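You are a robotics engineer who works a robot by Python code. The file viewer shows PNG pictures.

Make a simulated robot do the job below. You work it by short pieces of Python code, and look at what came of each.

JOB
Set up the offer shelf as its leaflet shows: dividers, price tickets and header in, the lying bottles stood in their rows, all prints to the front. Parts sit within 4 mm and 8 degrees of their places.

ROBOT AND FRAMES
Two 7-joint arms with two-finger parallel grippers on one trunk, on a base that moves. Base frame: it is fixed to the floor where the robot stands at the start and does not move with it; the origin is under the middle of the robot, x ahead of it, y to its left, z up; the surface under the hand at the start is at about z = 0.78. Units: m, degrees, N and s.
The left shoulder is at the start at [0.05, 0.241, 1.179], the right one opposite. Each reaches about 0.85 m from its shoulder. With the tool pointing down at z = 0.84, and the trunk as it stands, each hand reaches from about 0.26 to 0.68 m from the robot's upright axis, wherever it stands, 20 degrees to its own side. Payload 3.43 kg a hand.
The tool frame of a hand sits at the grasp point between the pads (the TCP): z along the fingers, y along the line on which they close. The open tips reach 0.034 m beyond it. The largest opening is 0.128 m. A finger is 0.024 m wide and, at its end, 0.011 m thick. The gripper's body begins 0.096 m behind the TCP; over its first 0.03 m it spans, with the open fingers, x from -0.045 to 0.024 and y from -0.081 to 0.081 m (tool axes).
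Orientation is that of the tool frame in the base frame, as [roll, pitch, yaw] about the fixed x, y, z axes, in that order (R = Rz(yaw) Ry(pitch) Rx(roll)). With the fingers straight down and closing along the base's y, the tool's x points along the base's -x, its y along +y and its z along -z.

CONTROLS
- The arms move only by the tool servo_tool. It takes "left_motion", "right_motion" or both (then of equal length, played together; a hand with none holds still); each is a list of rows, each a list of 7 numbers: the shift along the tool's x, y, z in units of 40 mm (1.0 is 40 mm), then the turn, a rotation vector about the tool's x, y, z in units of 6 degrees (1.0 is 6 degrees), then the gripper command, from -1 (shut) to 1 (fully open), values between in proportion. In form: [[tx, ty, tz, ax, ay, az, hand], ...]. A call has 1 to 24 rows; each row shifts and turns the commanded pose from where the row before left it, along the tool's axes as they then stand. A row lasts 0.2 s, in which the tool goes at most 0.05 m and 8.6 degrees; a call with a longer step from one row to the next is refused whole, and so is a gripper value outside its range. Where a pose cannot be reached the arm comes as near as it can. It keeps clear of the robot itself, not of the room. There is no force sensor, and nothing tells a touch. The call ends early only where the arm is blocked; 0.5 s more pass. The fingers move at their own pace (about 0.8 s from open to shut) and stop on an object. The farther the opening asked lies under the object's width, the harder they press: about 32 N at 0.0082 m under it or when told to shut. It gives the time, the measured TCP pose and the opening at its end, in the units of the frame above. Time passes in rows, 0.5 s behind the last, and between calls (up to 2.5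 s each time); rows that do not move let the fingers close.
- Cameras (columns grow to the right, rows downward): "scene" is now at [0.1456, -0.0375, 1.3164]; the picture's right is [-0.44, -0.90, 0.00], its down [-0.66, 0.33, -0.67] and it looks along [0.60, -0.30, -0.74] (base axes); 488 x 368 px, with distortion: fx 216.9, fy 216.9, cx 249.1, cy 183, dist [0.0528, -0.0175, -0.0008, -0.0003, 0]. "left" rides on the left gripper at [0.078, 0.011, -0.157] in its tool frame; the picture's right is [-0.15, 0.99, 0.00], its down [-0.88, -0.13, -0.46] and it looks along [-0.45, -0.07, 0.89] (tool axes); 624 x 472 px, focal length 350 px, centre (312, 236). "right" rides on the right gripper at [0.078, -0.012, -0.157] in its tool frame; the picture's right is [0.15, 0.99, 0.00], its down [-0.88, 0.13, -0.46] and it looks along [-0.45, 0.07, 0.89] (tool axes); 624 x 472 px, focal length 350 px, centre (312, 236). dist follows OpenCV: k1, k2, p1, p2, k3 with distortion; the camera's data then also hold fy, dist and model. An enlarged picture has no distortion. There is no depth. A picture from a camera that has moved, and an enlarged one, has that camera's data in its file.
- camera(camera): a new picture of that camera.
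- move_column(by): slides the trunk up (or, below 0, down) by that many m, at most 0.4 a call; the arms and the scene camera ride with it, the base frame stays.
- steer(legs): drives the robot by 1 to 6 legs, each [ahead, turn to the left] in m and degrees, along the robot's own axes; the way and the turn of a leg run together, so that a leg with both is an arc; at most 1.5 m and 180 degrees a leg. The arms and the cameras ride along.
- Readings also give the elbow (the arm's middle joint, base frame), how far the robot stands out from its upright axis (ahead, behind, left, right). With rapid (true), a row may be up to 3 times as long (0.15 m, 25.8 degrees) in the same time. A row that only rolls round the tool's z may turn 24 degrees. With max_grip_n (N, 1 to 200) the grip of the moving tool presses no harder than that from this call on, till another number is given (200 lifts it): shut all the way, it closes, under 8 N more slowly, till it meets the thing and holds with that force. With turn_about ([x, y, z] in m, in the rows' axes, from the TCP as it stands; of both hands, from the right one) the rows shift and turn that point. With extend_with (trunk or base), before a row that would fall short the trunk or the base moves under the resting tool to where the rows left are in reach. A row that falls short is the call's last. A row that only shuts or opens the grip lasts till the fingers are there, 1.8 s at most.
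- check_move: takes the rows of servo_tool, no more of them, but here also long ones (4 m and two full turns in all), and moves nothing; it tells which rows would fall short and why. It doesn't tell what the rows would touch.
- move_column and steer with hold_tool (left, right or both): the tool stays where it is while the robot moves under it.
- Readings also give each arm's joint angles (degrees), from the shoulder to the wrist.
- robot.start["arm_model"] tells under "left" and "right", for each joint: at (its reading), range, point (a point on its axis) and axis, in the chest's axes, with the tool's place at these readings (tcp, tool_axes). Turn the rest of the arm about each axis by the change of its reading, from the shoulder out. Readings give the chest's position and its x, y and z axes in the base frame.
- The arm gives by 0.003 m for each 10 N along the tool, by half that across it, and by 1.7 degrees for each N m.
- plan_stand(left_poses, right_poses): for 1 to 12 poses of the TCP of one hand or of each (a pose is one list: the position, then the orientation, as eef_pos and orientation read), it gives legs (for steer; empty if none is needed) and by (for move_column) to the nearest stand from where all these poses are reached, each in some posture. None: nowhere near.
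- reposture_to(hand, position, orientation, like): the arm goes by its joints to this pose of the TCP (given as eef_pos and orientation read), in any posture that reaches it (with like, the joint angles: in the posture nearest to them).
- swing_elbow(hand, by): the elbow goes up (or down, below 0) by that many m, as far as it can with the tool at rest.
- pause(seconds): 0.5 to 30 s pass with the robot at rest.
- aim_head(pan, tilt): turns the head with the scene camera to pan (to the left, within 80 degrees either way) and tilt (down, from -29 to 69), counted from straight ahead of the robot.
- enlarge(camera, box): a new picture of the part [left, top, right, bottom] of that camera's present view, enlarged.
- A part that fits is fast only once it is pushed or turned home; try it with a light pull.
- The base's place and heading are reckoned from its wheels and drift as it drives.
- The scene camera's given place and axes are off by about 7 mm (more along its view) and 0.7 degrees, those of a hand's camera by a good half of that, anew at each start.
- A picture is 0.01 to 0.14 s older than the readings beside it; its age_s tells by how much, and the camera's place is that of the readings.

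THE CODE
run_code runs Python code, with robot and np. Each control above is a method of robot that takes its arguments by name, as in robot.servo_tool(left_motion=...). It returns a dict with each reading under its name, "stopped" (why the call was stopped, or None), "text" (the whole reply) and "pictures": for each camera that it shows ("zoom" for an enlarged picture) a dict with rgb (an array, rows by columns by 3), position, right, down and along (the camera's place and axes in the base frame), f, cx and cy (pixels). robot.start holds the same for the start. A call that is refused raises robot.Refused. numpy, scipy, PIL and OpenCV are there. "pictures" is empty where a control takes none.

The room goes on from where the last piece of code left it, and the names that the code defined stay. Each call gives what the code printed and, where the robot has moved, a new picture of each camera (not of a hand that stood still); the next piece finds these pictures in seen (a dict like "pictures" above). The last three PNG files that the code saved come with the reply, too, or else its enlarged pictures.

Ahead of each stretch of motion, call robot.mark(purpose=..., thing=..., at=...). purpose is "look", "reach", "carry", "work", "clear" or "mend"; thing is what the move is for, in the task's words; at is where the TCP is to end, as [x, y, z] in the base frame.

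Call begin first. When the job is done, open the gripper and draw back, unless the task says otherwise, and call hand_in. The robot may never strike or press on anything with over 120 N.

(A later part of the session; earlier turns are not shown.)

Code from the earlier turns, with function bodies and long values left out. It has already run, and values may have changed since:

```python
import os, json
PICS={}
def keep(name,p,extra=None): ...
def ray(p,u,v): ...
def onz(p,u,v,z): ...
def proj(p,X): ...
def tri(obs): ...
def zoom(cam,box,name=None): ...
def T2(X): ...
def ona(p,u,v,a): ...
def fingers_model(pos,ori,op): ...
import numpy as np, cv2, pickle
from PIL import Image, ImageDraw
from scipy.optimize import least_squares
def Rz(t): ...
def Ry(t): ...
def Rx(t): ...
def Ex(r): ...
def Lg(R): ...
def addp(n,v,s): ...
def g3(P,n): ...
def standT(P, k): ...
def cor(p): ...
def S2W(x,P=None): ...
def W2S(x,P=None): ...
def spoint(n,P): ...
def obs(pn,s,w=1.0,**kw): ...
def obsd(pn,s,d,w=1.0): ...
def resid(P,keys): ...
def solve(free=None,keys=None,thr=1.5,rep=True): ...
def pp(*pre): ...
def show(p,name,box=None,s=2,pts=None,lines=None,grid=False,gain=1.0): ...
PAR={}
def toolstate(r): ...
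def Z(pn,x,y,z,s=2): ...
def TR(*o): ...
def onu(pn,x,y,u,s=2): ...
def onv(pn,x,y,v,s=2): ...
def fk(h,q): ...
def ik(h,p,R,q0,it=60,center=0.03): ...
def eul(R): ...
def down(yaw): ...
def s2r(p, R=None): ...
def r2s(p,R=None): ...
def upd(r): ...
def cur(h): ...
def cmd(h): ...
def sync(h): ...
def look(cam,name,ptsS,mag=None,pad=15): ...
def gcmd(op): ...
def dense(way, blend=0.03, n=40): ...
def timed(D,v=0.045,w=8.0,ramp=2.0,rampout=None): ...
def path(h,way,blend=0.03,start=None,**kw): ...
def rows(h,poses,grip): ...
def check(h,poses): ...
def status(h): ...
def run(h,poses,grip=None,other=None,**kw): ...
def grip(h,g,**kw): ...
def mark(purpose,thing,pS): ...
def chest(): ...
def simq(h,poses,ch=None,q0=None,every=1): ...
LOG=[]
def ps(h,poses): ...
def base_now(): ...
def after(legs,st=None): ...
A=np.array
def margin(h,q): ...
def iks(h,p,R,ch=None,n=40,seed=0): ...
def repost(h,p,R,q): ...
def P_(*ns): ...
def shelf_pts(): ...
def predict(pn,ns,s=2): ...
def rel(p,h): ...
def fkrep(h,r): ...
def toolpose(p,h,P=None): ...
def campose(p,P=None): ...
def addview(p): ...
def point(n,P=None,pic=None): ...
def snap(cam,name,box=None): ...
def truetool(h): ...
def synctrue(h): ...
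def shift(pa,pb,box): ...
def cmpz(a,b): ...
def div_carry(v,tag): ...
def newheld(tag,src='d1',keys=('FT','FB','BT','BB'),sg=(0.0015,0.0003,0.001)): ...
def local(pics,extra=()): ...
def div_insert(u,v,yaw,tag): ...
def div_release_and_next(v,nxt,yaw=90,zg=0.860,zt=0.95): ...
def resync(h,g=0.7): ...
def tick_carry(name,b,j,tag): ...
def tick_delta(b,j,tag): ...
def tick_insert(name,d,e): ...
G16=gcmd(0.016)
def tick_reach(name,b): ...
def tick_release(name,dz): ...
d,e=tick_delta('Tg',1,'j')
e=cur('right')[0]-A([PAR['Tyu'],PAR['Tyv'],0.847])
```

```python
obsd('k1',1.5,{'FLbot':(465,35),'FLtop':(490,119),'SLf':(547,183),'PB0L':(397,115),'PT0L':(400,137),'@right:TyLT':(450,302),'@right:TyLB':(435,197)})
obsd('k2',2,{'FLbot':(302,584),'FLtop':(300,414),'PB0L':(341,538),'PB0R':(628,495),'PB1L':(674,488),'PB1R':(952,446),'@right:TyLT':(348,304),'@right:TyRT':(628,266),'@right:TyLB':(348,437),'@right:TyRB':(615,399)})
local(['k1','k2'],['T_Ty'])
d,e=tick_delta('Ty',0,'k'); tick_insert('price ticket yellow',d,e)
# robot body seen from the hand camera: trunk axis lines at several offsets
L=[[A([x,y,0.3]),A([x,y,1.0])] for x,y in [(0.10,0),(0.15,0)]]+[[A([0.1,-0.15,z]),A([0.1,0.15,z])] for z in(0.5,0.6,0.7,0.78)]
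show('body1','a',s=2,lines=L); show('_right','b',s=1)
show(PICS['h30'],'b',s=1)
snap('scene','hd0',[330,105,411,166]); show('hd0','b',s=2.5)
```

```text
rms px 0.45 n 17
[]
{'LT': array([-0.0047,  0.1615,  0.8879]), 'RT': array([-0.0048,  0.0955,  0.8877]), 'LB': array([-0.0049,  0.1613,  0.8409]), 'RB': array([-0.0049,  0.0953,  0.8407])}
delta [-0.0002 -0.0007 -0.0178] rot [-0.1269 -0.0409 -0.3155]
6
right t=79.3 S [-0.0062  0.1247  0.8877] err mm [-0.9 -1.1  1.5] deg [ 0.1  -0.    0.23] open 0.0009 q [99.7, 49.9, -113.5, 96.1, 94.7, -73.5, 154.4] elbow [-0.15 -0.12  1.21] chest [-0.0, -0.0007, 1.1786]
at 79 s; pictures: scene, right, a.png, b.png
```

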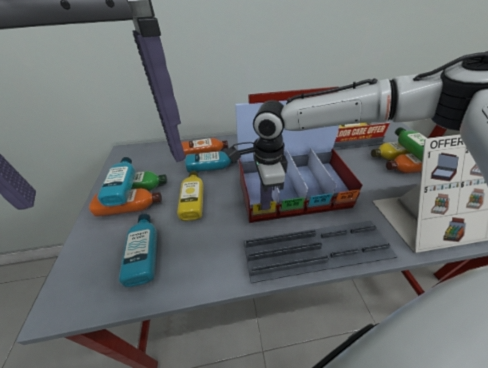

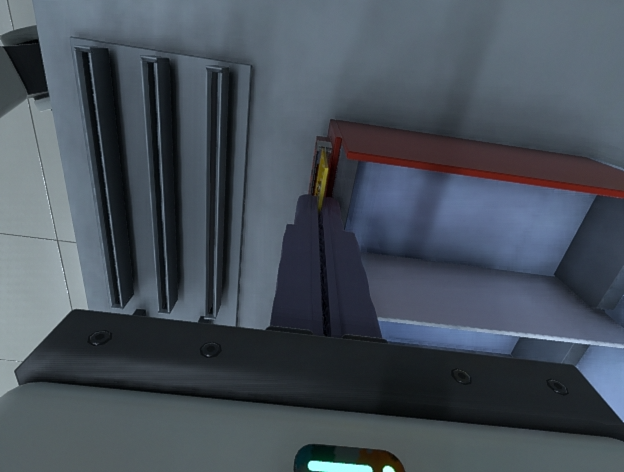

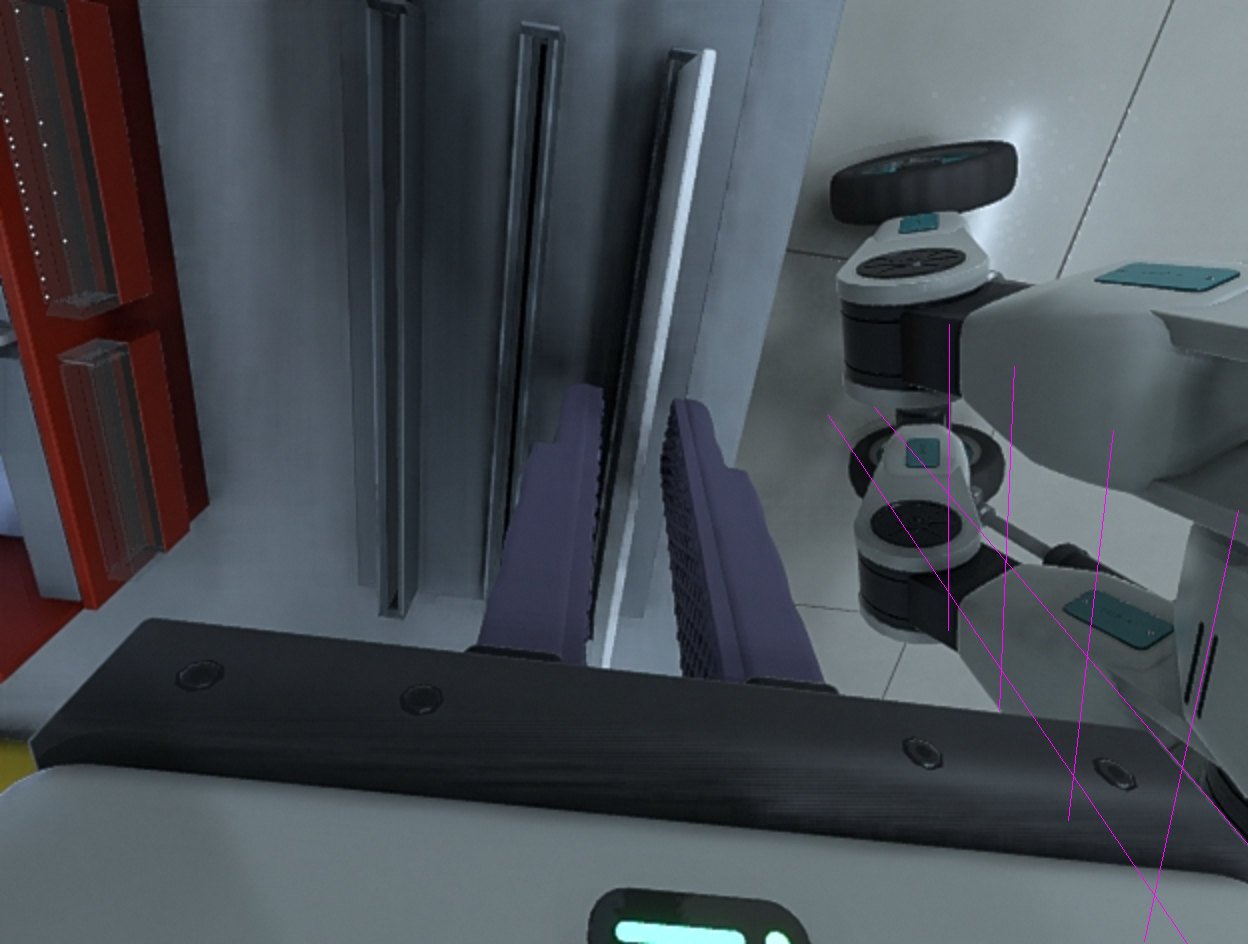

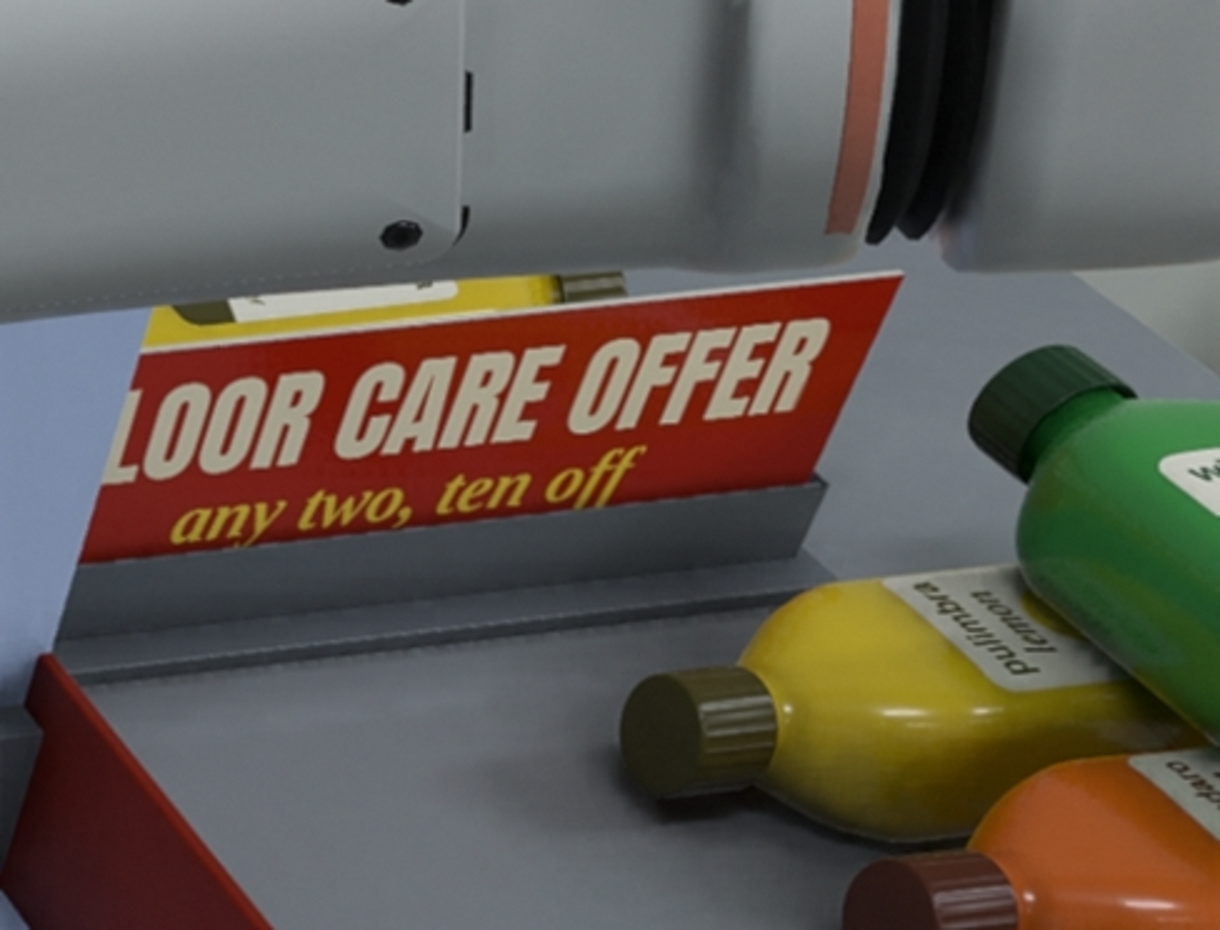

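```python
def chestof(r): return np.array(r['chest position']),np.array(r['chest axes']).T
for center in (0,0.03):
    print('center',center); q=np.radians(LOG[1]['right_joint angles'])
    for a,b in zip(LOG[1:-1],LOG[2:]):
        qa=np.radians(a['right_joint angles']);qb=np.radians(b['right_joint angles'])
        if np.abs(qa-qb).max()<0.15: continue
        xa,Ra=fk('right',qa)[:2];xb,Rb=fk('right',qb)[:2];q=qa
        for p,R in dense([(xa,Ra),(xb,Rb)],n=20): q,e=ik('right',p,R,q,center=center)
        print(np.degrees(qb).round(0),np.degrees(q-qb).round(0))
S=set()
rg=np.random.default_rng(0)
for i in range(40):
    h='right' if i%2 else 'left'; p=[rg.uniform(0.3,0.44),rg.uniform(-0.45,0.45),rg.choice([0.83,0.95,1.05])]
    r=ps(h,[(np.array(p),down(90 if h=='left' else -90))])
    if r['legs']: S.add((tuple(float(x) for x in after(r['legs'])),r['by']))
print(sorted(S,key=lambda s:-s[0][0]))
```

```text
center 0
[  96.   61. -113.  115.   86.  -73.  -16.] [-0.  0.  0.  0. -0. -0. -0.]
[ 102.   45. -109.   69.  101.  -83.   42.] [-1.  0.  1.  0. -1. -1.  0.]
[  96.   63. -114.  123.   82.  -72.   -9.] [ 1. -0. -1. -0.  0.  0.  0.]
[ 103.   54. -110.   69.  100.  -83.   33.] [-1.  0.  2.  0. -1. -1.  0.]
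[  96.   64. -115.  131.   78.  -74.   -2.] [ 1. -0. -1. -0.  0.  0.  0.]
[ 103.   62. -110.   66.   99.  -85.   23.] [-1.  0.  1.  0. -0. -0.  0.]
[ 103.   99. -119.  110.   82.  -75.  122.] [-1. -0.  1. -0.  0.  0.  0.]
[ 104.   84. -113.   95.   91.  -82.  121.] [ 2. -0. -3. -0.  0.  0. -0.]
[  99.   97. -119.  128.   76.  -75.  144.] [-2. -0.  2.  0.  0.  0.  0.]
[ 106.   75. -116.   99.   93.  -80.  133.] [-2.  0.  3.  0. -1. -1.  0.]
[  98.   88. -117.  116.   82.  -73.  140.] [ 3. -0. -3. -0.  0.  0.  0.]
[ 106.   63. -116.  100.   95.  -76.  145.] [-4.  1.  5.  0. -2. -2.  0.]
[ 106.  111. -121.  121.   77.  -80.  122.] [-3. -1.  2.  0.  1.  1.  0.]
[ 102.   50. -113.   97.   96.  -76.  154.] [ 3. -1. -4.  0.  2.  2. -0.]
center 0.03
[  96.   61. -113.  115.   86.  -73.  -16.] [-13.   2.  15.   0.  -4.  -6.  -1.]
[ 102.   45. -109.   69.  101.  -83.   42.] [ -9.   1.  16.   0. -10.  -7.   1.]
[  96.   63. -114.  123.   82.  -72.   -9.] [-15.   2.  17.  -0.  -3.  -7.  -1.]
[ 103.   54. -110.   69.  100.  -83.   33.] [-11.   1.  19.   0. -10.  -7.   1.]
[  96.   64. -115.  131.   78.  -74.   -2.] [-16.   2.  18.  -0.  -3.  -7.  -2.]
[ 103.   62. -110.   66.   99.  -85.   23.] [-12.   1.  20.   0.  -9.  -6.   0.]
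[ 103.   99. -119.  110.   82.  -75.  122.] [-29.  -1.  25.  -0.   3.   5.   1.]
[ 104.   84. -113.   95.   91.  -82.  121.] [-23.   0.  25.   0.  -2.  -2.  -0.]
[  99.   97. -119.  128.   76.  -75.  144.] [-28.  -1.  26.  -0.   1.   3.   1.]
[ 106.   75. -116.   99.   93.  -80.  133.] [-24.   1.  28.  -0.  -5.  -6.   0.]
[  98.   88. -117.  116.   82.  -73.  140.] [-24.   0.  24.  -0.  -1.  -1.  -0.]
[ 106.   63. -116.  100.   95.  -76.  145.] [-21.   2.  27.  -0.  -8. -10.   0.]
[ 106.  111. -121.  121.   77.  -80.  122.] [-34.  -4.  25.  -0.   6.  12.   2.]
[ 102.   50. -113.   97.   96.  -76.  154.] [-15.   2.  21.  -0.  -9. -10.   0.]
[((0.204, 0.979, 5.1), 0.0), ((-0.033, 0.972, 20.1), 0.0), ((-0.383, -0.035, 80.1), -0.2), ((-0.401, -0.201, -69.9), -0.2), ((-0.415, 0.273, -69.9), -0.2), ((-0.415, 0.273, 80.1), 0.0), ((-0.42, -0.368, 80.1), 0.0), ((-0.427, -0.131, -69.9), 0.0), ((-0.427, -0.131, 80.1), 0.0), ((-0.434, 0.106, -69.9), 0.0), ((-0.434, 0.106, 50.1), 0.0), ((-0.441, 0.343, -69.9), 0.0)]
at 79 s; pictures: scene
```

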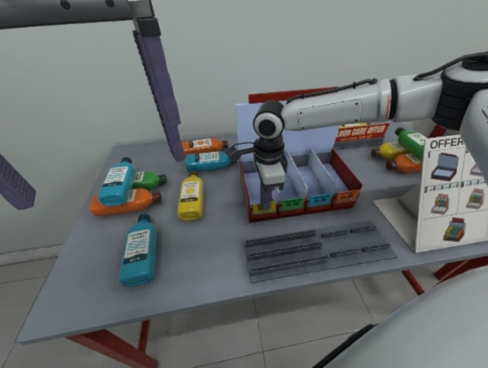

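```python
print([f for f in sorted(os.listdir('pics')) if f[:3] in('009','011')])
im=Image.open('pics/011_zoom.png');print(im.size,im.info.keys())
im.crop((170,25,370,295)).resize((900,1215),Image.BICUBIC).save('a.png')
snap('scene','lf',[440,170,488,250]); show('lf','b',s=2)
```

```text
['009_zoom.json', '009_zoom.png', '011_zoom.json', '011_zoom.png']
(488, 372) dict_keys([])
at 79 s; pictures: a.png, b.png
```

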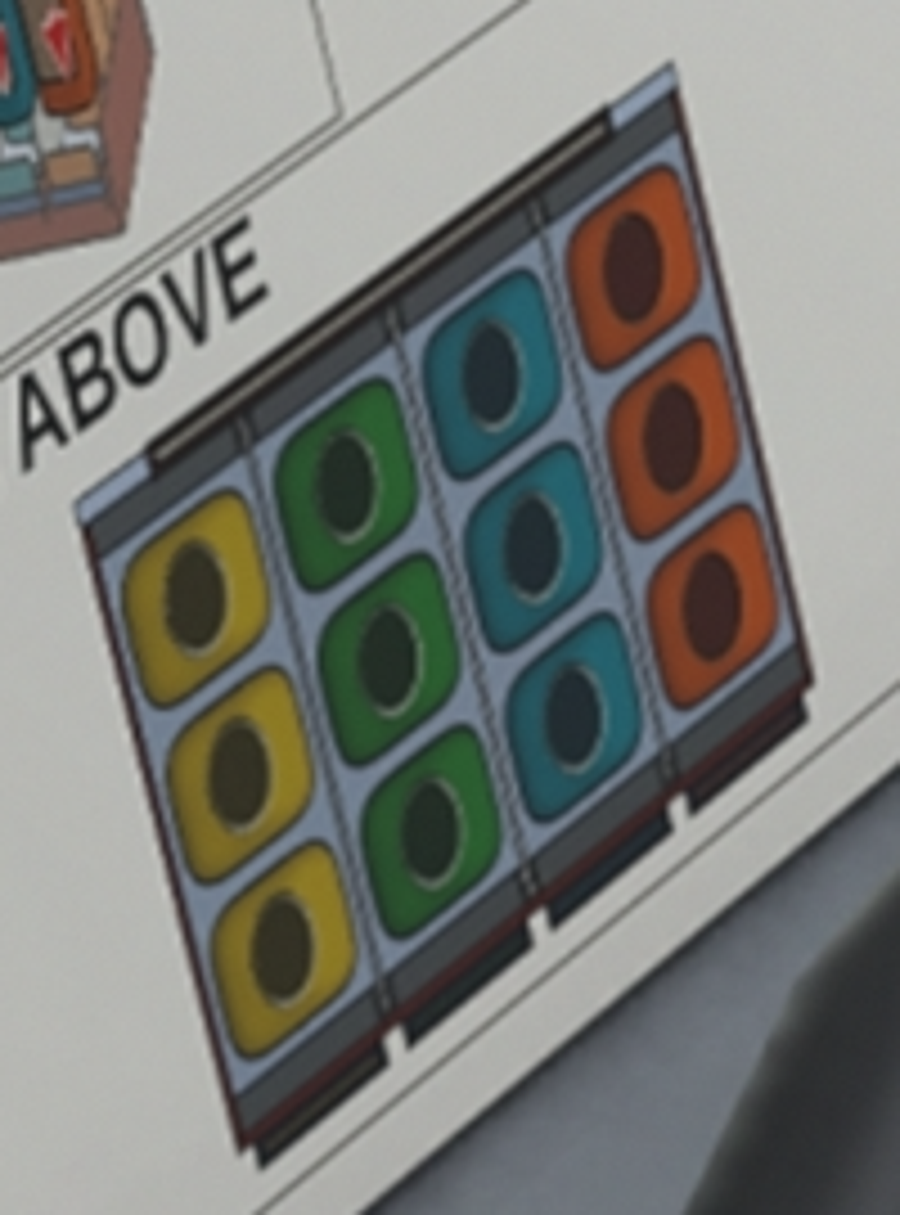

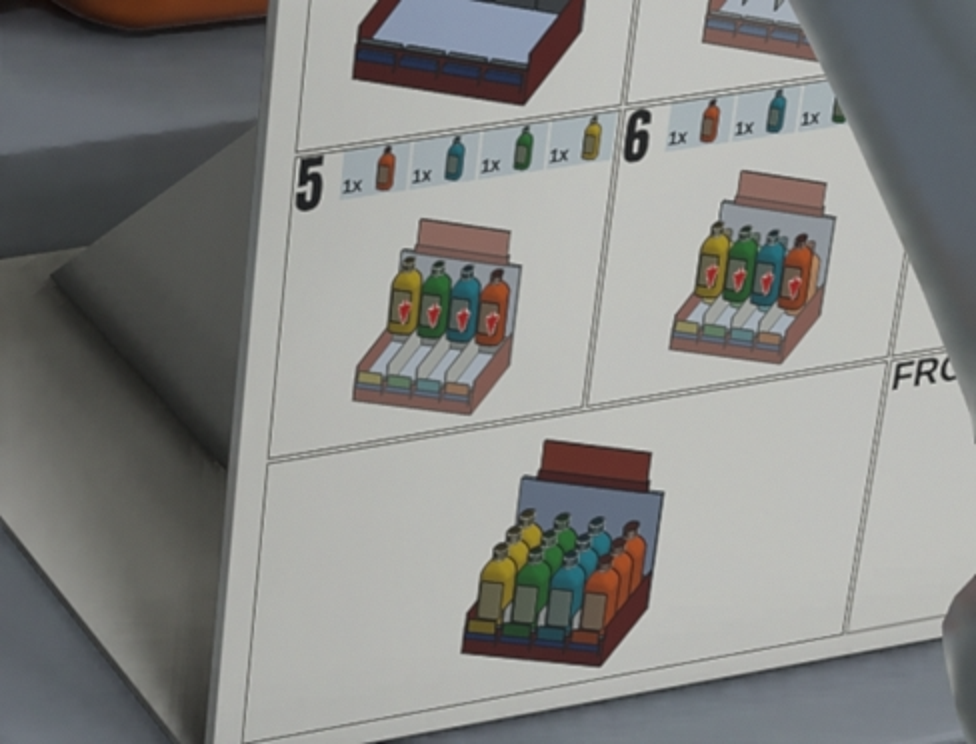

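```python
src=np.float32([[100,557],[680,132],[799,652],[234,1098]])/4.5+np.float32([170,25])
uv=np.float32([[0.1901,0.1685],[0.1901,-0.1685],[0.0155,-0.1685],[0.0155,0.1685]])
toimg=lambda uv:np.float32(np.c_[(0.19-uv[:,1])*3200,(0.23-uv[:,0])*3200])
Hm=cv2.getPerspectiveTransform(src-0.5,toimg(uv))
out=cv2.warpPerspective(np.array(im.convert('RGB')),Hm,(1216,830),flags=cv2.INTER_CUBIC)
Image.fromarray(out).save('a.png')
hsv=cv2.cvtColor(out,cv2.COLOR_RGB2HSV)
for j in range(4):
    vc=(1.5-j)*0.0851; x=int((0.19-vc)*3200); g=out[:,x-25:x+25].astype(float).mean((1,2))
    from scipy.signal import find_peaks
    gr=np.gradient(cv2.GaussianBlur(g[:,None],(1,9),2).ravel()); k,_=find_peaks(np.abs(gr),height=1.2)
    print(j,[(round(0.23-i/3200,4),int(np.sign(gr[i]))) for i in k])
```

```text
0 [(np.float64(0.2278), 1), (np.float64(0.2116), -1), (np.float64(0.2078), 1), (np.float64(0.2044), -1), (np.float64(0.1997), 1), (np.float64(0.1919), -1), (np.float64(0.1891), 1), (np.float64(0.1856), -1), (np.float64(0.1825), 1), (np.float64(0.1769), -1), (np.float64(0.1738), -1), (np.float64(0.1453), 1), (np.float64(0.1419), -1), (np.float64(0.1369), -1), (np.float64(0.1338), 1), (np.float64(0.1284), -1), (np.float64(0.1253), 1), (np.float64(0.1197), -1), (np.float64(0.1162), -1), (np.float64(0.0881), 1), (np.float64(0.0847), -1), (np.float64(0.0797), -1), (np.float64(0.0766), 1), (np.float64(0.0716), -1), (np.float64(0.0684), 1), (np.float64(0.0625), -1), (np.float64(0.0312), 1), (np.float64(0.0278), -1), (np.float64(0.0228), -1), (np.float64(0.0197), 1), (np.float64(0.0163), -1), (np.float64(0.0134), 1), (np.float64(0.0047), -1), (np.float64(-0.0003), -1), (np.float64(-0.0034), 1), (np.float64(-0.0066), -1), (np.float64(-0.01), 1), (np.float64(-0.0197), -1), (np.float64(-0.0228),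 1)]
1 [(np.float64(0.2122), -1), (np.float64(0.2081), 1), (np.float64(0.2047), -1), (np.float64(0.2), 1), (np.float64(0.1925), -1), (np.float64(0.1894), 1), (np.float64(0.1859), -1), (np.float64(0.1825), 1), (np.float64(0.1738), -1), (np.float64(0.1462), 1), (np.float64(0.1428), -1), (np.float64(0.1378), -1), (np.float64(0.1347), 1), (np.float64(0.1291), -1), (np.float64(0.1256), 1), (np.float64(0.1169), -1), (np.float64(0.0894), 1), (np.float64(0.0856), -1), (np.float64(0.0809), -1), (np.float64(0.0775), 1), (np.float64(0.0719), -1), (np.float64(0.0688), 1), (np.float64(0.06), -1), (np.float64(0.0325), 1), (np.float64(0.0291), -1), (np.float64(0.0241), -1), (np.float64(0.0209), 1), (np.float64(0.0172), -1), (np.float64(0.0141), 1), (np.float64(0.0056), -1), (np.float64(0.0009), -1), (np.float64(-0.0053), -1), (np.float64(-0.0091), 1), (np.float64(-0.0187), -1), (np.float64(-0.0216), 1)]
2 [(np.float64(0.2125), -1), (np.float64(0.2084), 1), (np.float64(0.205), -1), (np.float64(0.2006), 1), (np.float64(0.1928), -1), (np.float64(0.19), 1), (np.float64(0.1863), -1), (np.float64(0.1831), 1), (np.float64(0.1747), -1), (np.float64(0.1469), 1), (np.float64(0.1434), -1), (np.float64(0.1384), -1), (np.float64(0.1353), 1), (np.float64(0.1297), -1), (np.float64(0.1263), 1), (np.float64(0.1181), -1), (np.float64(0.09), 1), (np.float64(0.0863), -1), (np.float64(0.0816), -1), (np.float64(0.0784), 1), (np.float64(0.0728), -1), (np.float64(0.0697), 1), (np.float64(0.0612), -1), (np.float64(0.0331), 1), (np.float64(0.0297), -1), (np.float64(0.025), -1), (np.float64(0.0219), 1), (np.float64(0.0181), -1), (np.float64(0.015), 1), (np.float64(0.0066), -1), (np.float64(-0.0044), -1), (np.float64(-0.0081), 1), (np.float64(-0.0178), -1), (np.float64(-0.0206), 1)]
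3 [(np.float64(0.2128), -1), (np.float64(0.2091), 1), (np.float64(0.2053), -1), (np.float64(0.2013), 1), (np.float64(0.1934), -1), (np.float64(0.1903), 1), (np.float64(0.1869), -1), (np.float64(0.1838), 1), (np.float64(0.1778), -1), (np.float64(0.1453), 1), (np.float64(0.1391), -1), (np.float64(0.1356), 1), (np.float64(0.1303), -1), (np.float64(0.1269), 1), (np.float64(0.1212), -1), (np.float64(0.0884), 1), (np.float64(0.0822), -1), (np.float64(0.0791), 1), (np.float64(0.0738), -1), (np.float64(0.0703), 1), (np.float64(0.0647), -1), (np.float64(0.0319), 1), (np.float64(0.0256), -1), (np.float64(0.0225), 1), (np.float64(0.0191), -1), (np.float64(0.0159), 1), (np.float64(0.0075), -1), (np.float64(-0.0034), -1), (np.float64(-0.0072), 1), (np.float64(-0.0166), -1), (np.float64(-0.0197), 1)]
at 79 s; pictures: a.png
```

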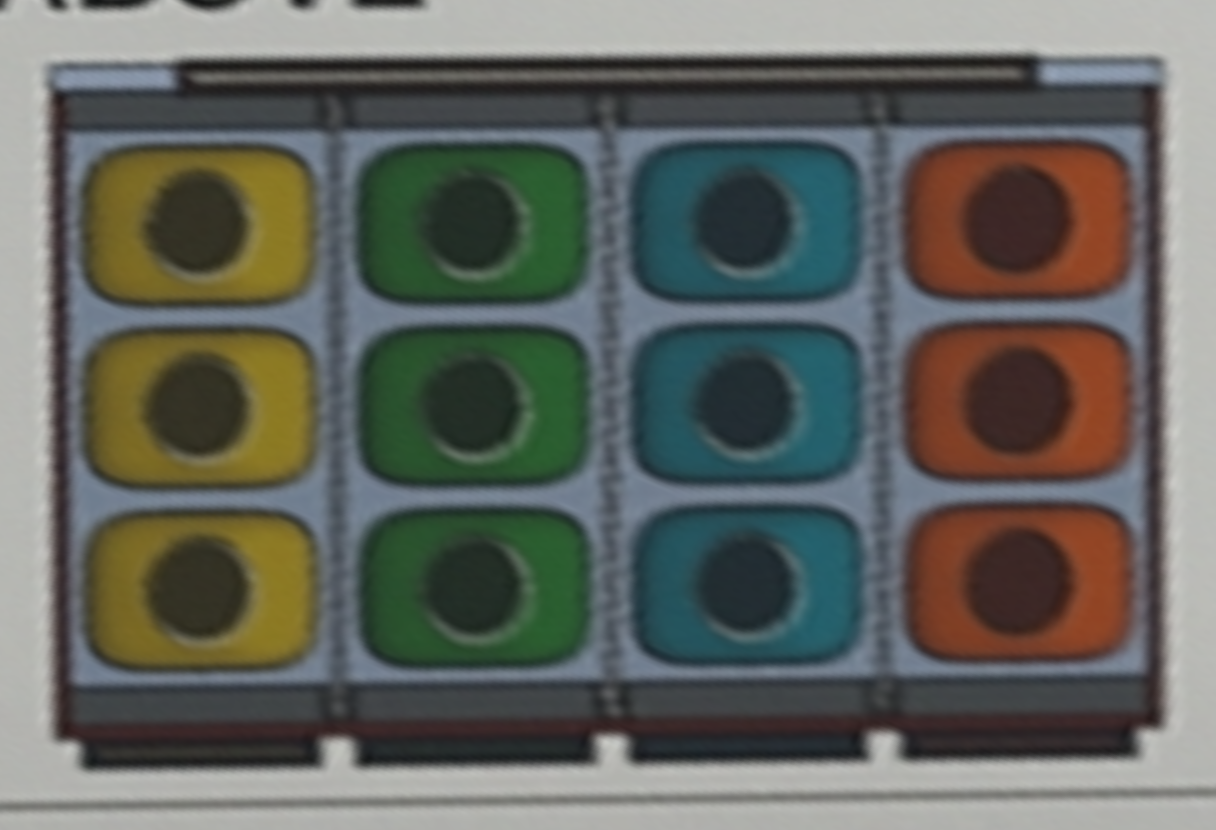

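```python
lib4=r'''
from scipy.spatial import ConvexHull
from scipy.ndimage import map_coordinates, gaussian_filter
BS=dict(a=0.037,b=0.025,n=4.0,L=0.205,rc=0.017,hc=0.022,z1=0.14,rb=0.006)
def ring(a,b,n,z,k=72):
    t=np.linspace(0,2*np.pi,k,endpoint=False);c,s=np.cos(t),np.sin(t);r=(np.abs(c)**n+np.abs(s)**n)**(-1/n)
    return np.c_[b*r*c,a*r*s,np.full(k,z)]      # bottle frame: x away from the label, y left, z to the cap
def bparts(S):
    rb=S['rb'];body=[ring(S['a']-rb*(1-np.sin(t)),S['b']-rb*(1-np.sin(t)),S['n'],rb*(1-np.cos(t))) for t in np.linspace(0,np.pi/2,5)]+[ring(S['a'],S['b'],S['n'],S['z1'])]
    r=S['rc'];cap=[ring(r,r,2,S['L']-S['hc']),ring(r,r,2,S['L']-0.001),ring(r-0.001,r-0.001,2,S['L'])]
    return [np.vstack(body),np.vstack(cap)]
def bhull(S):
    return np.vstack([bparts(S)[0],ring(S['a']*0.88,S['b']*0.9,3,S['z1']+0.018),ring(0.015,0.015,2,S['L']-S['hc']-0.003)])
def camS(pn):
    p=cor(pn);Q=Rz(PAR['syaw']).T;q=dict(p);q.update(position=W2S(p['position']),right=Q@p['right'],down=Q@p['down'],along=Q@p['along']);return q
def boxpts(lo,hi): return np.array([[x,y,z] for x in(lo[0],hi[0]) for y in(lo[1],hi[1]) for z in(lo[2],hi[2])])
def handparts(op,m=0.002):
    o=op/2;out=[]
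    for s in(1,-1):
        out+=[boxpts([-0.012-m,s*(o-m),-0.002],[0.012+m,s*(o+0.011+m),0.034+m]),boxpts([-0.013-m,s*(o-m),-0.1],[0.013+m,s*(o+0.021+m),-0.002+m])]
    return out+[boxpts([-0.045-m,-0.083,-0.15],[0.024+m,0.083,-0.094])]
def hullmask(p,X,mask,val=1):
    z=(X-p['position'])@p['along']
    if z.max()<0.02: return
    X=X[z>0.004]
    if len(X)<3: return
    q=np.clip(proj(p,X),-2e4,2e4); cv2.fillConvexPoly(mask,cv2.convexHull(q.round().astype(np.int32)),val)
def handS(pn,h):
    x,R,op=toolpose(PICS[pn],h);x=W2S(x);R=Rz(PAR['syaw']).T@R;return [b@R.T+x for b in handparts(op)]
def contour(p,pose,S,occ,step=5,parts=(0,1)):
    x,R=pose;H,W=p['rgb'].shape[:2];out=[];P=bparts(S)
    mask=np.zeros((H,W),np.uint8)
    for X in occ: hullmask(p,X,mask)
    for k in parts:
        m=mask.copy(); hullmask(p,(P[1] if k==0 else bhull(S))@R.T+x,m); m=cv2.dilate(m,np.ones((7,7),np.uint8))
        V=P[k];q=proj(p,V@R.T+x);hv=ConvexHull(q).vertices;acc=0
        for i,j in zip(hv,np.roll(hv,-1)):
            d=q[j]-q[i];l=np.linalg.norm(d)
            if k==0 and V[i,2]>=S['z1']-1e-6 and V[j,2]>=S['z1']-1e-6: continue
            while acc<l:
                t=acc/l;u=q[i]+d*t;acc+=step
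                if 6<u[0]<W-6 and 6<u[1]<H-6 and not m[int(u[1]),int(u[0])]: out.append((k,i,j,t,d[1]/l,-d[0]/l))
            acc-=l
    return np.array(out)
def cpts(p,pose,S,C,P=None):
    P=bparts(S) if P is None else P;V=np.vstack(P);o=np.where(C[:,0]==0,0,len(P[0]))
    i=(C[:,1]+o).astype(int);j=(C[:,2]+o).astype(int);X=V[i]+(V[j]-V[i])*C[:,3:4]
    return proj(p,X@pose[1].T+pose[0])
def labim(pn):
    p=PICS[pn]
    if 'lab' not in p:
        L=cv2.cvtColor(p['rgb'].astype(np.float32)/255,cv2.COLOR_RGB2Lab)*np.array([0.6,1,1],np.float32); p['lab']=gaussian_filter(L,(0.8,0.8,0))
    return p['lab']
def search(pn,q,n,rg):
    L=labim(pn);t=np.arange(-rg-1,rg+1.01,0.5);X=q[:,None,:]+t[None,:,None]*n[:,None,:]-0.5
    v=np.stack([map_coordinates(L[...,c],[X[...,1],X[...,0]],order=1,mode='nearest') for c in range(3)],-1)
    g=np.linalg.norm(v[:,4:]-v[:,:-4],axis=-1);t=t[2:-2];sc=g*np.exp(-0.5*(t/(rg*0.9))**2)
    k=sc.argmax(1);k=np.clip(k,1,len(t)-2);r=np.arange(len(q));a,b,c=g[r,k-1],g[r,k],g[r,k+1]
    d=t[k]+0.5*np.clip(0.5*(a-c)/np.minimum(a-2*b+c,-1e-6),-1,1)
    return q+n*d[:,None],np.clip(b/5,0,1)*(b>1.5)
def bfit(pose,views,sp=(0.01,0.01,0.01),sr=(0.05,0.05,0.05),ranges=(0.005,0.003,0.002,0.001,0.001),S=None,out=None,parts=(0,1),verbose=True):
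    # views: {picture: [occluder point sets]}; priors in the bottle's axes about its middle
    S=S or BS;cams={pn:camS(pn) for pn in views};x0,R0_=pose;cm=np.array([0,0,0.1]);sg=np.r_[sp,sr];y=np.zeros(6)
    def mk(y):
        d=y*sg;R=R0_@Ex(d[3:]);return x0+R0_@(cm+d[:3])-R@cm,R
    P=bparts(S)
    for rg in ranges:
        T=[];ps_=mk(y)
        for pn,occ in views.items():
            p=cams[pn];C=contour(p,ps_,S,occ,parts=parts)
            if len(C)==0: continue
            k=p['f']/np.linalg.norm(ps_[0]+ps_[1]@cm-p['position']);q=cpts(p,ps_,S,C,P);t,w=search(pn,q,C[:,4:6],max(2.5,round(rg*k)));T.append((pn,p,C,t,w,k))
        f=lambda y:np.concatenate([((cpts(p,mk(y),S,C,P)-t)*C[:,4:6]).sum(1)*w/k/0.0003 for pn,p,C,t,w,k in T]+[y*1.0])
        r=least_squares(f,y,loss='cauchy',f_scale=1.5 if rg<0.0025 else 4);y=r.x
    e=r.fun[:-6]*0.3;ps_=mk(y)
    if verbose: print('fit n',len(e),'med mm',np.median(np.abs(e[e!=0])).round(2),'d mm',(y[:3]*sg[:3]*1000).round(1),'deg',np.degrees(y[3:]*sg[3:]).round(2))
    if out:
        ims=[]
        for pn,p,C,t,w,k in T:
            s=1.5;I=Image.fromarray((255*(p['rgb']/255.)**0.8).astype(np.uint8));I=I.resize((int(I.width*s),int(I.height*s)),Image.BICUBIC);d=ImageDraw.Draw(I)
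            q=cpts(p,ps_,S,C,P);er=np.abs(((q-t)*C[:,4:6]).sum(1))/k
            for a,b,ww in zip(q*s-0.5,er,w): d.ellipse([a[0]-1,a[1]-1,a[0]+1,a[1]+1],fill=(255,0,255) if b<0.0006 and ww>0 else (255,255,255))
            ims.append(I)
        tile(ims,out)
    bfit.T=T; return ps_
def tile(ims,name):
    W=sum(i.width for i in ims);H=max(i.height for i in ims);O=Image.new('RGB',(W,H));x=0
    for i in ims: O.paste(i,(x,0));x+=i.width
    if W>1700: O=O.resize((1700,int(H*1700/W)),Image.LANCZOS)
    O.save(name+'.png')
def lying(capend,az,zc=None):
    zc=PAR['zt']+BS['b'] if zc is None else zc;c=np.array([np.cos(np.radians(az)),np.sin(np.radians(az)),0]);x=np.array([0,0,-1.])
    return np.array([capend[0],capend[1],zc])-c*BS['L'],np.c_[x,np.cross(c,x),c]
def bdesc(pose):
    x,R=pose;return 'bottom %s capend %s az %.1f elev %.2f'%(x.round(4),(x+R[:,2]*BS['L']).round(4),np.degrees(np.arctan2(R[1,2],R[0,2])),np.degrees(np.arcsin(R[2,2])))
def bpts(pose): x,R=pose;return np.vstack([bhull(BS),bparts(BS)[1]])@R.T+x
'''
open('lib4.py','w').write(lib4); exec(lib4)
BOT={'B1':lying([0.066,0.483],4.5),'Y1':lying([0.245,0.337],-3.0),'B2':lying([0.304,0.170],-82),'O1':lying([0.139,0.446],-86),'G1':lying([0.23,0.4375],-83),'O2':lying([0.415,0.199],-90),'B3':lying([0.297,0.564],0.5,0.853),
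     'Y2':lying([0.232,-0.378],90),'O3':lying([0.147,-0.386],90),'Y3':lying([0.462,-0.504],-90),'G2':lying([0.291,-0.503],0,0.853)}
for b,v in [('B1','l_b1'),('Y1','l_b2')]:
    BOT[b]=bfit(BOT[b],{v:[],'h30_l':[]},sp=(0.002,0.01,0.01),sr=(0.1,0.003,0.003),ranges=(0.01,0.006,0.003,0.002,0.002),out='a' if b=='B1' else 'b');print(bdesc(BOT[b]))
```

```text
fit n 254 med mm 0.33 d mm [4.8 1.6 5.5] deg [-0.74  5.27 11.21]
bottom [-0.1324  0.4668  0.8073] capend [0.0708 0.4873 0.7889] az 5.8 elev -5.16
fit n 187 med mm 0.24 d mm [6.5 3.7 4.1] deg [ 0.13  2.28 10.43]
bottom [0.0446 0.351  0.8006] capend [0.2492 0.3406 0.7924] az -2.9 elev -2.28
at 79 s; pictures: a.png, b.png
```

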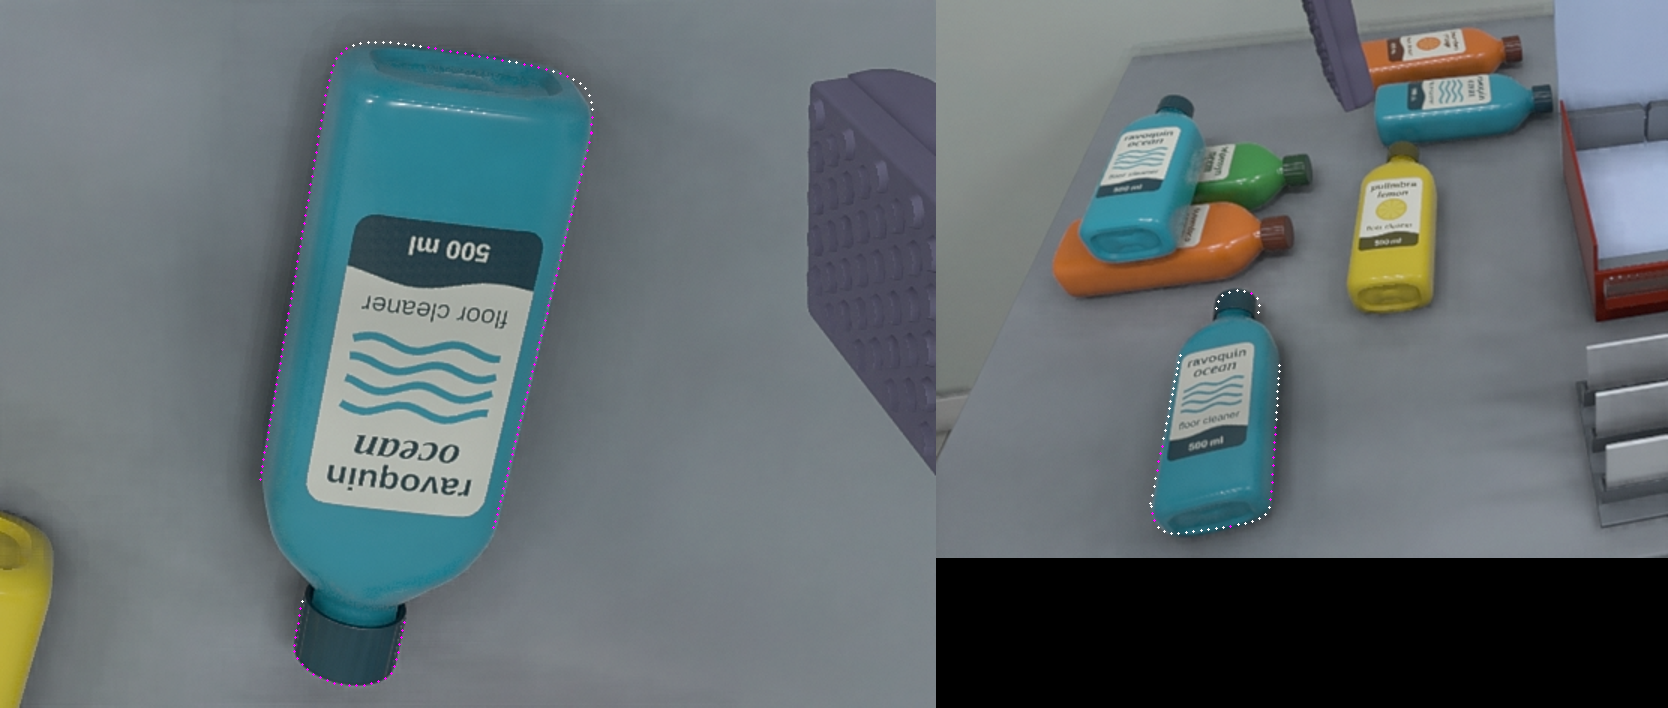

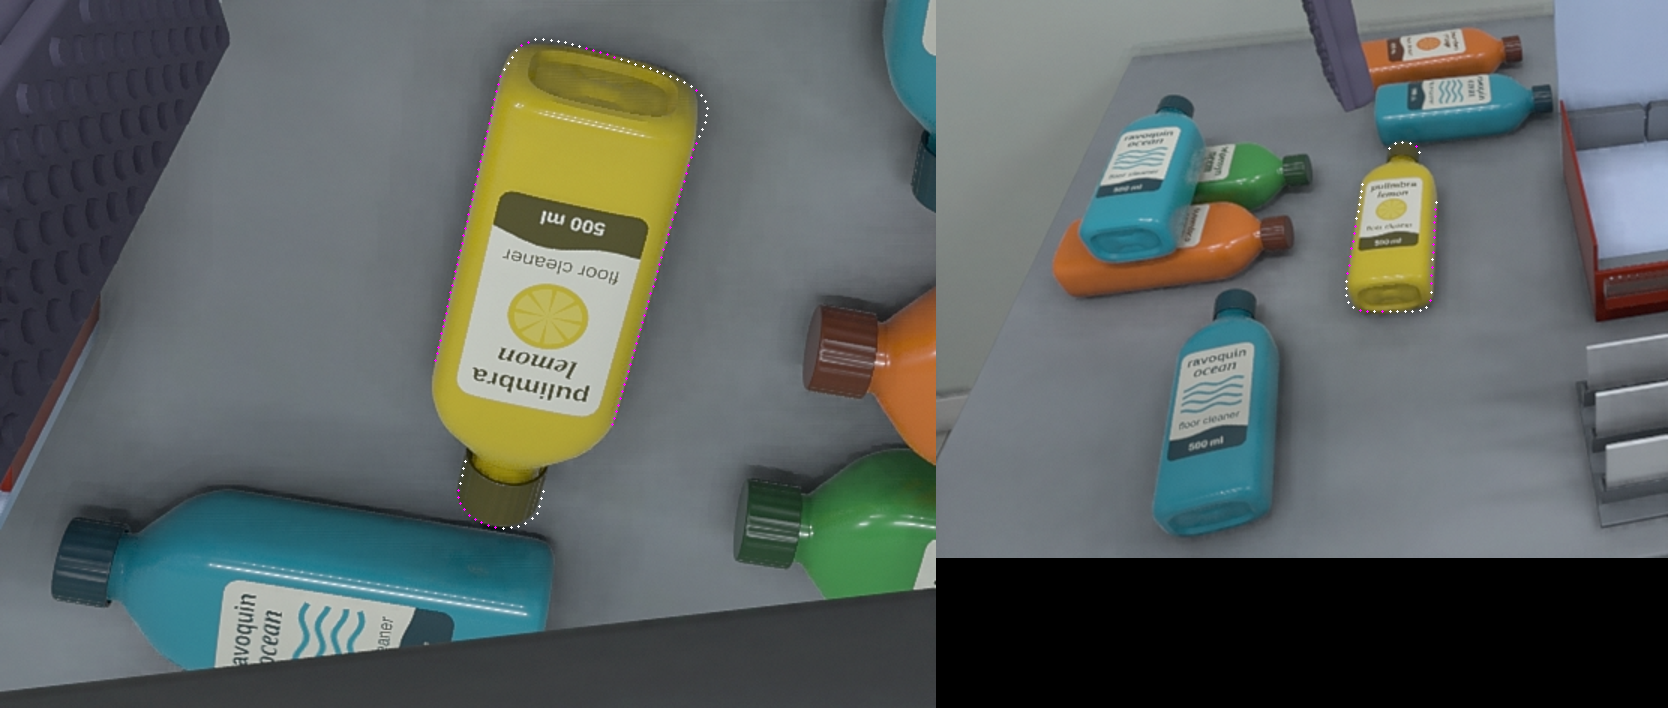

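```python
src=open('lib4.py').read()
src=src.replace("""        f=lambda y:np.concatenate([((cpts(p,mk(y),S,C,P)-t)*C[:,4:6]).sum(1)*w/k/0.0003 for pn,p,C,t,w,k in T]+[y*1.0])
        r=least_squares(f,y,loss='cauchy',f_scale=1.5 if rg<0.0025 else 4);y=r.x
    e=r.fun[:-6]*0.3;ps_=mk(y)""","""        raw=lambda y:np.concatenate([((cpts(p,mk(y),S,C,P)-t)*C[:,4:6]).sum(1)*w/k for pn,p,C,t,w,k in T])
        sc=max(0.0005,rg*0.4)
        r=least_squares(lambda y:np.r_[rob(raw(y),sc)/0.0015,y],y);y=r.x
    e=raw(y)*1000;ps_=mk(y);bfit.sd=np.sqrt(np.diag(np.linalg.inv(r.jac.T@r.jac)))*sg""")
src+='''
def rob(e,s): return np.sign(e)*s*np.sqrt(np.log1p((e/s)**2))
FLAT=dict(sp=(1e-5,0.01,0.01),sr=(0.1,1e-5,1e-5))
'''
open('lib4.py','w').write(src); exec(src)
BS.update(a=0.0365,b=0.0245,L=0.195,rc=0.0165,hc=0.021,rb=0.008)
BOT['B1']=lying([0.062,0.484],5.3);BOT['Y1']=lying([0.24,0.339],-3);BOT['B2']=lying([0.307,0.169],-82);BOT['O1']=lying([0.141,0.446],-86);BOT['G1']=lying([0.232,0.4375],-83);BOT['O2']=lying([0.419,0.199],-90);BOT['B3']=lying([0.297,0.564],0.5,0.8516)
def occl(b,pn):
    o=[bpts(BOT['B3'])] if b in('O1','G1') else []
    if b=='G1': o.append(bpts(BOT['O1']))
    if b=='O2': o.append(bpts(BOT['B2']))
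    if b=='B2': o.append(bpts(BOT['Y1']))
    return o+handS(pn,'left')
VW={'B1':['l_b1','h30_l'],'Y1':['l_b2','h30_l'],'B2':['l_b2','h30_l'],'O1':['l_b2','h30_l','l3'],'B3':['h30_l','l3']}
keys=['a','b','n','L','rc','hc','rb'];sgk=A([0.001,0.001,0.5,0.002,0.001,0.001,0.002])
for it in range(4):
    TT={}
    for b in VW:
        BOT[b]=bfit(BOT[b],{v:occl(b,v) for v in VW[b]},**FLAT,ranges=(0.008,0.004,0.002) if it<2 else (0.002,0.0015),verbose=False);TT[b]=bfit.T
    names=list(VW)
    def unpack(y):
        S=dict(BS);S.update({k:BS[k]+y[i]*sgk[i] for i,k in enumerate(keys)});PS={}
        for j,b in enumerate(names):
            d=y[7+3*j:10+3*j];x,R=BOT[b];x=x+[d[0]*0.001,d[1]*0.001,0];x[2]=PAR['zt']+S['b']*(3 if b=='B3' else 1);PS[b]=(x,Rz(d[2]*0.01)@R)
        return S,PS
    def f(y):
        S,PS=unpack(y);P=bparts(S)
        return np.r_[np.concatenate([rob(((cpts(p,PS[b],S,C,P)-t)*C[:,4:6]).sum(1)*w/k,0.0007)/0.0005 for b in names for pn,p,C,t,w,k in TT[b]]),y*0.2]
    r=least_squares(f,np.zeros(7+3*len(names)));S,PS=unpack(r.x);BS.update(S);BOT.update(PS);print({k:round(float(BS[k]),4) for k in keys},r.cost)
for b,o in (('B1','a'),('B2','b')):
    BOT[b]=bfit(BOT[b],{v:occl(b,v) for v in VW[b]},**FLAT,ranges=(0.002,0.001),out=o)
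for b in VW: print(b,bdesc(BOT[b]))
```

```text
{'a': 0.0359, 'b': 0.0263, 'n': 3.7273, 'L': 0.1965, 'rc': 0.0161, 'hc': 0.0211, 'rb': 0.0079} 321.11167424627314
{'a': 0.0358, 'b': 0.0262, 'n': 3.6856, 'L': 0.1969, 'rc': 0.0161, 'hc': 0.02, 'rb': 0.0076} 282.8422861771996
{'a': 0.0358, 'b': 0.0261, 'n': 3.727, 'L': 0.197, 'rc': 0.0161, 'hc': 0.02, 'rb': 0.0076} 285.0499326595262
{'a': 0.0358, 'b': 0.0261, 'n': 3.6862, 'L': 0.1969, 'rc': 0.0161, 'hc': 0.02, 'rb': 0.0076} 287.711803963538
fit n 252 med mm 0.24 d mm [-0.  0. -0.] deg [-0.  0. -0.]
fit n 92 med mm 0.48 d mm [-0.  -0.1 -0. ] deg [ 0.05 -0.    0.  ]
B1 bottom [-0.1336  0.4673  0.8042] capend [0.0627 0.4832 0.8042] az 4.6 elev -0.00
Y1 bottom [0.0418 0.3495 0.8042] capend [0.2384 0.3395 0.8042] az -2.9 elev 0.00
B2 bottom [0.3036 0.3677 0.8042] capend [0.3029 0.1708 0.8042] az -90.2 elev 0.00
O1 bottom [0.1427 0.6436 0.8042] capend [0.1399 0.4468 0.8042] az -90.8 elev -0.00
B3 bottom [0.0973 0.562  0.8564] capend [0.2941 0.5636 0.8564] az 0.4 elev -0.00
at 79 s; pictures: a.png, b.png
```

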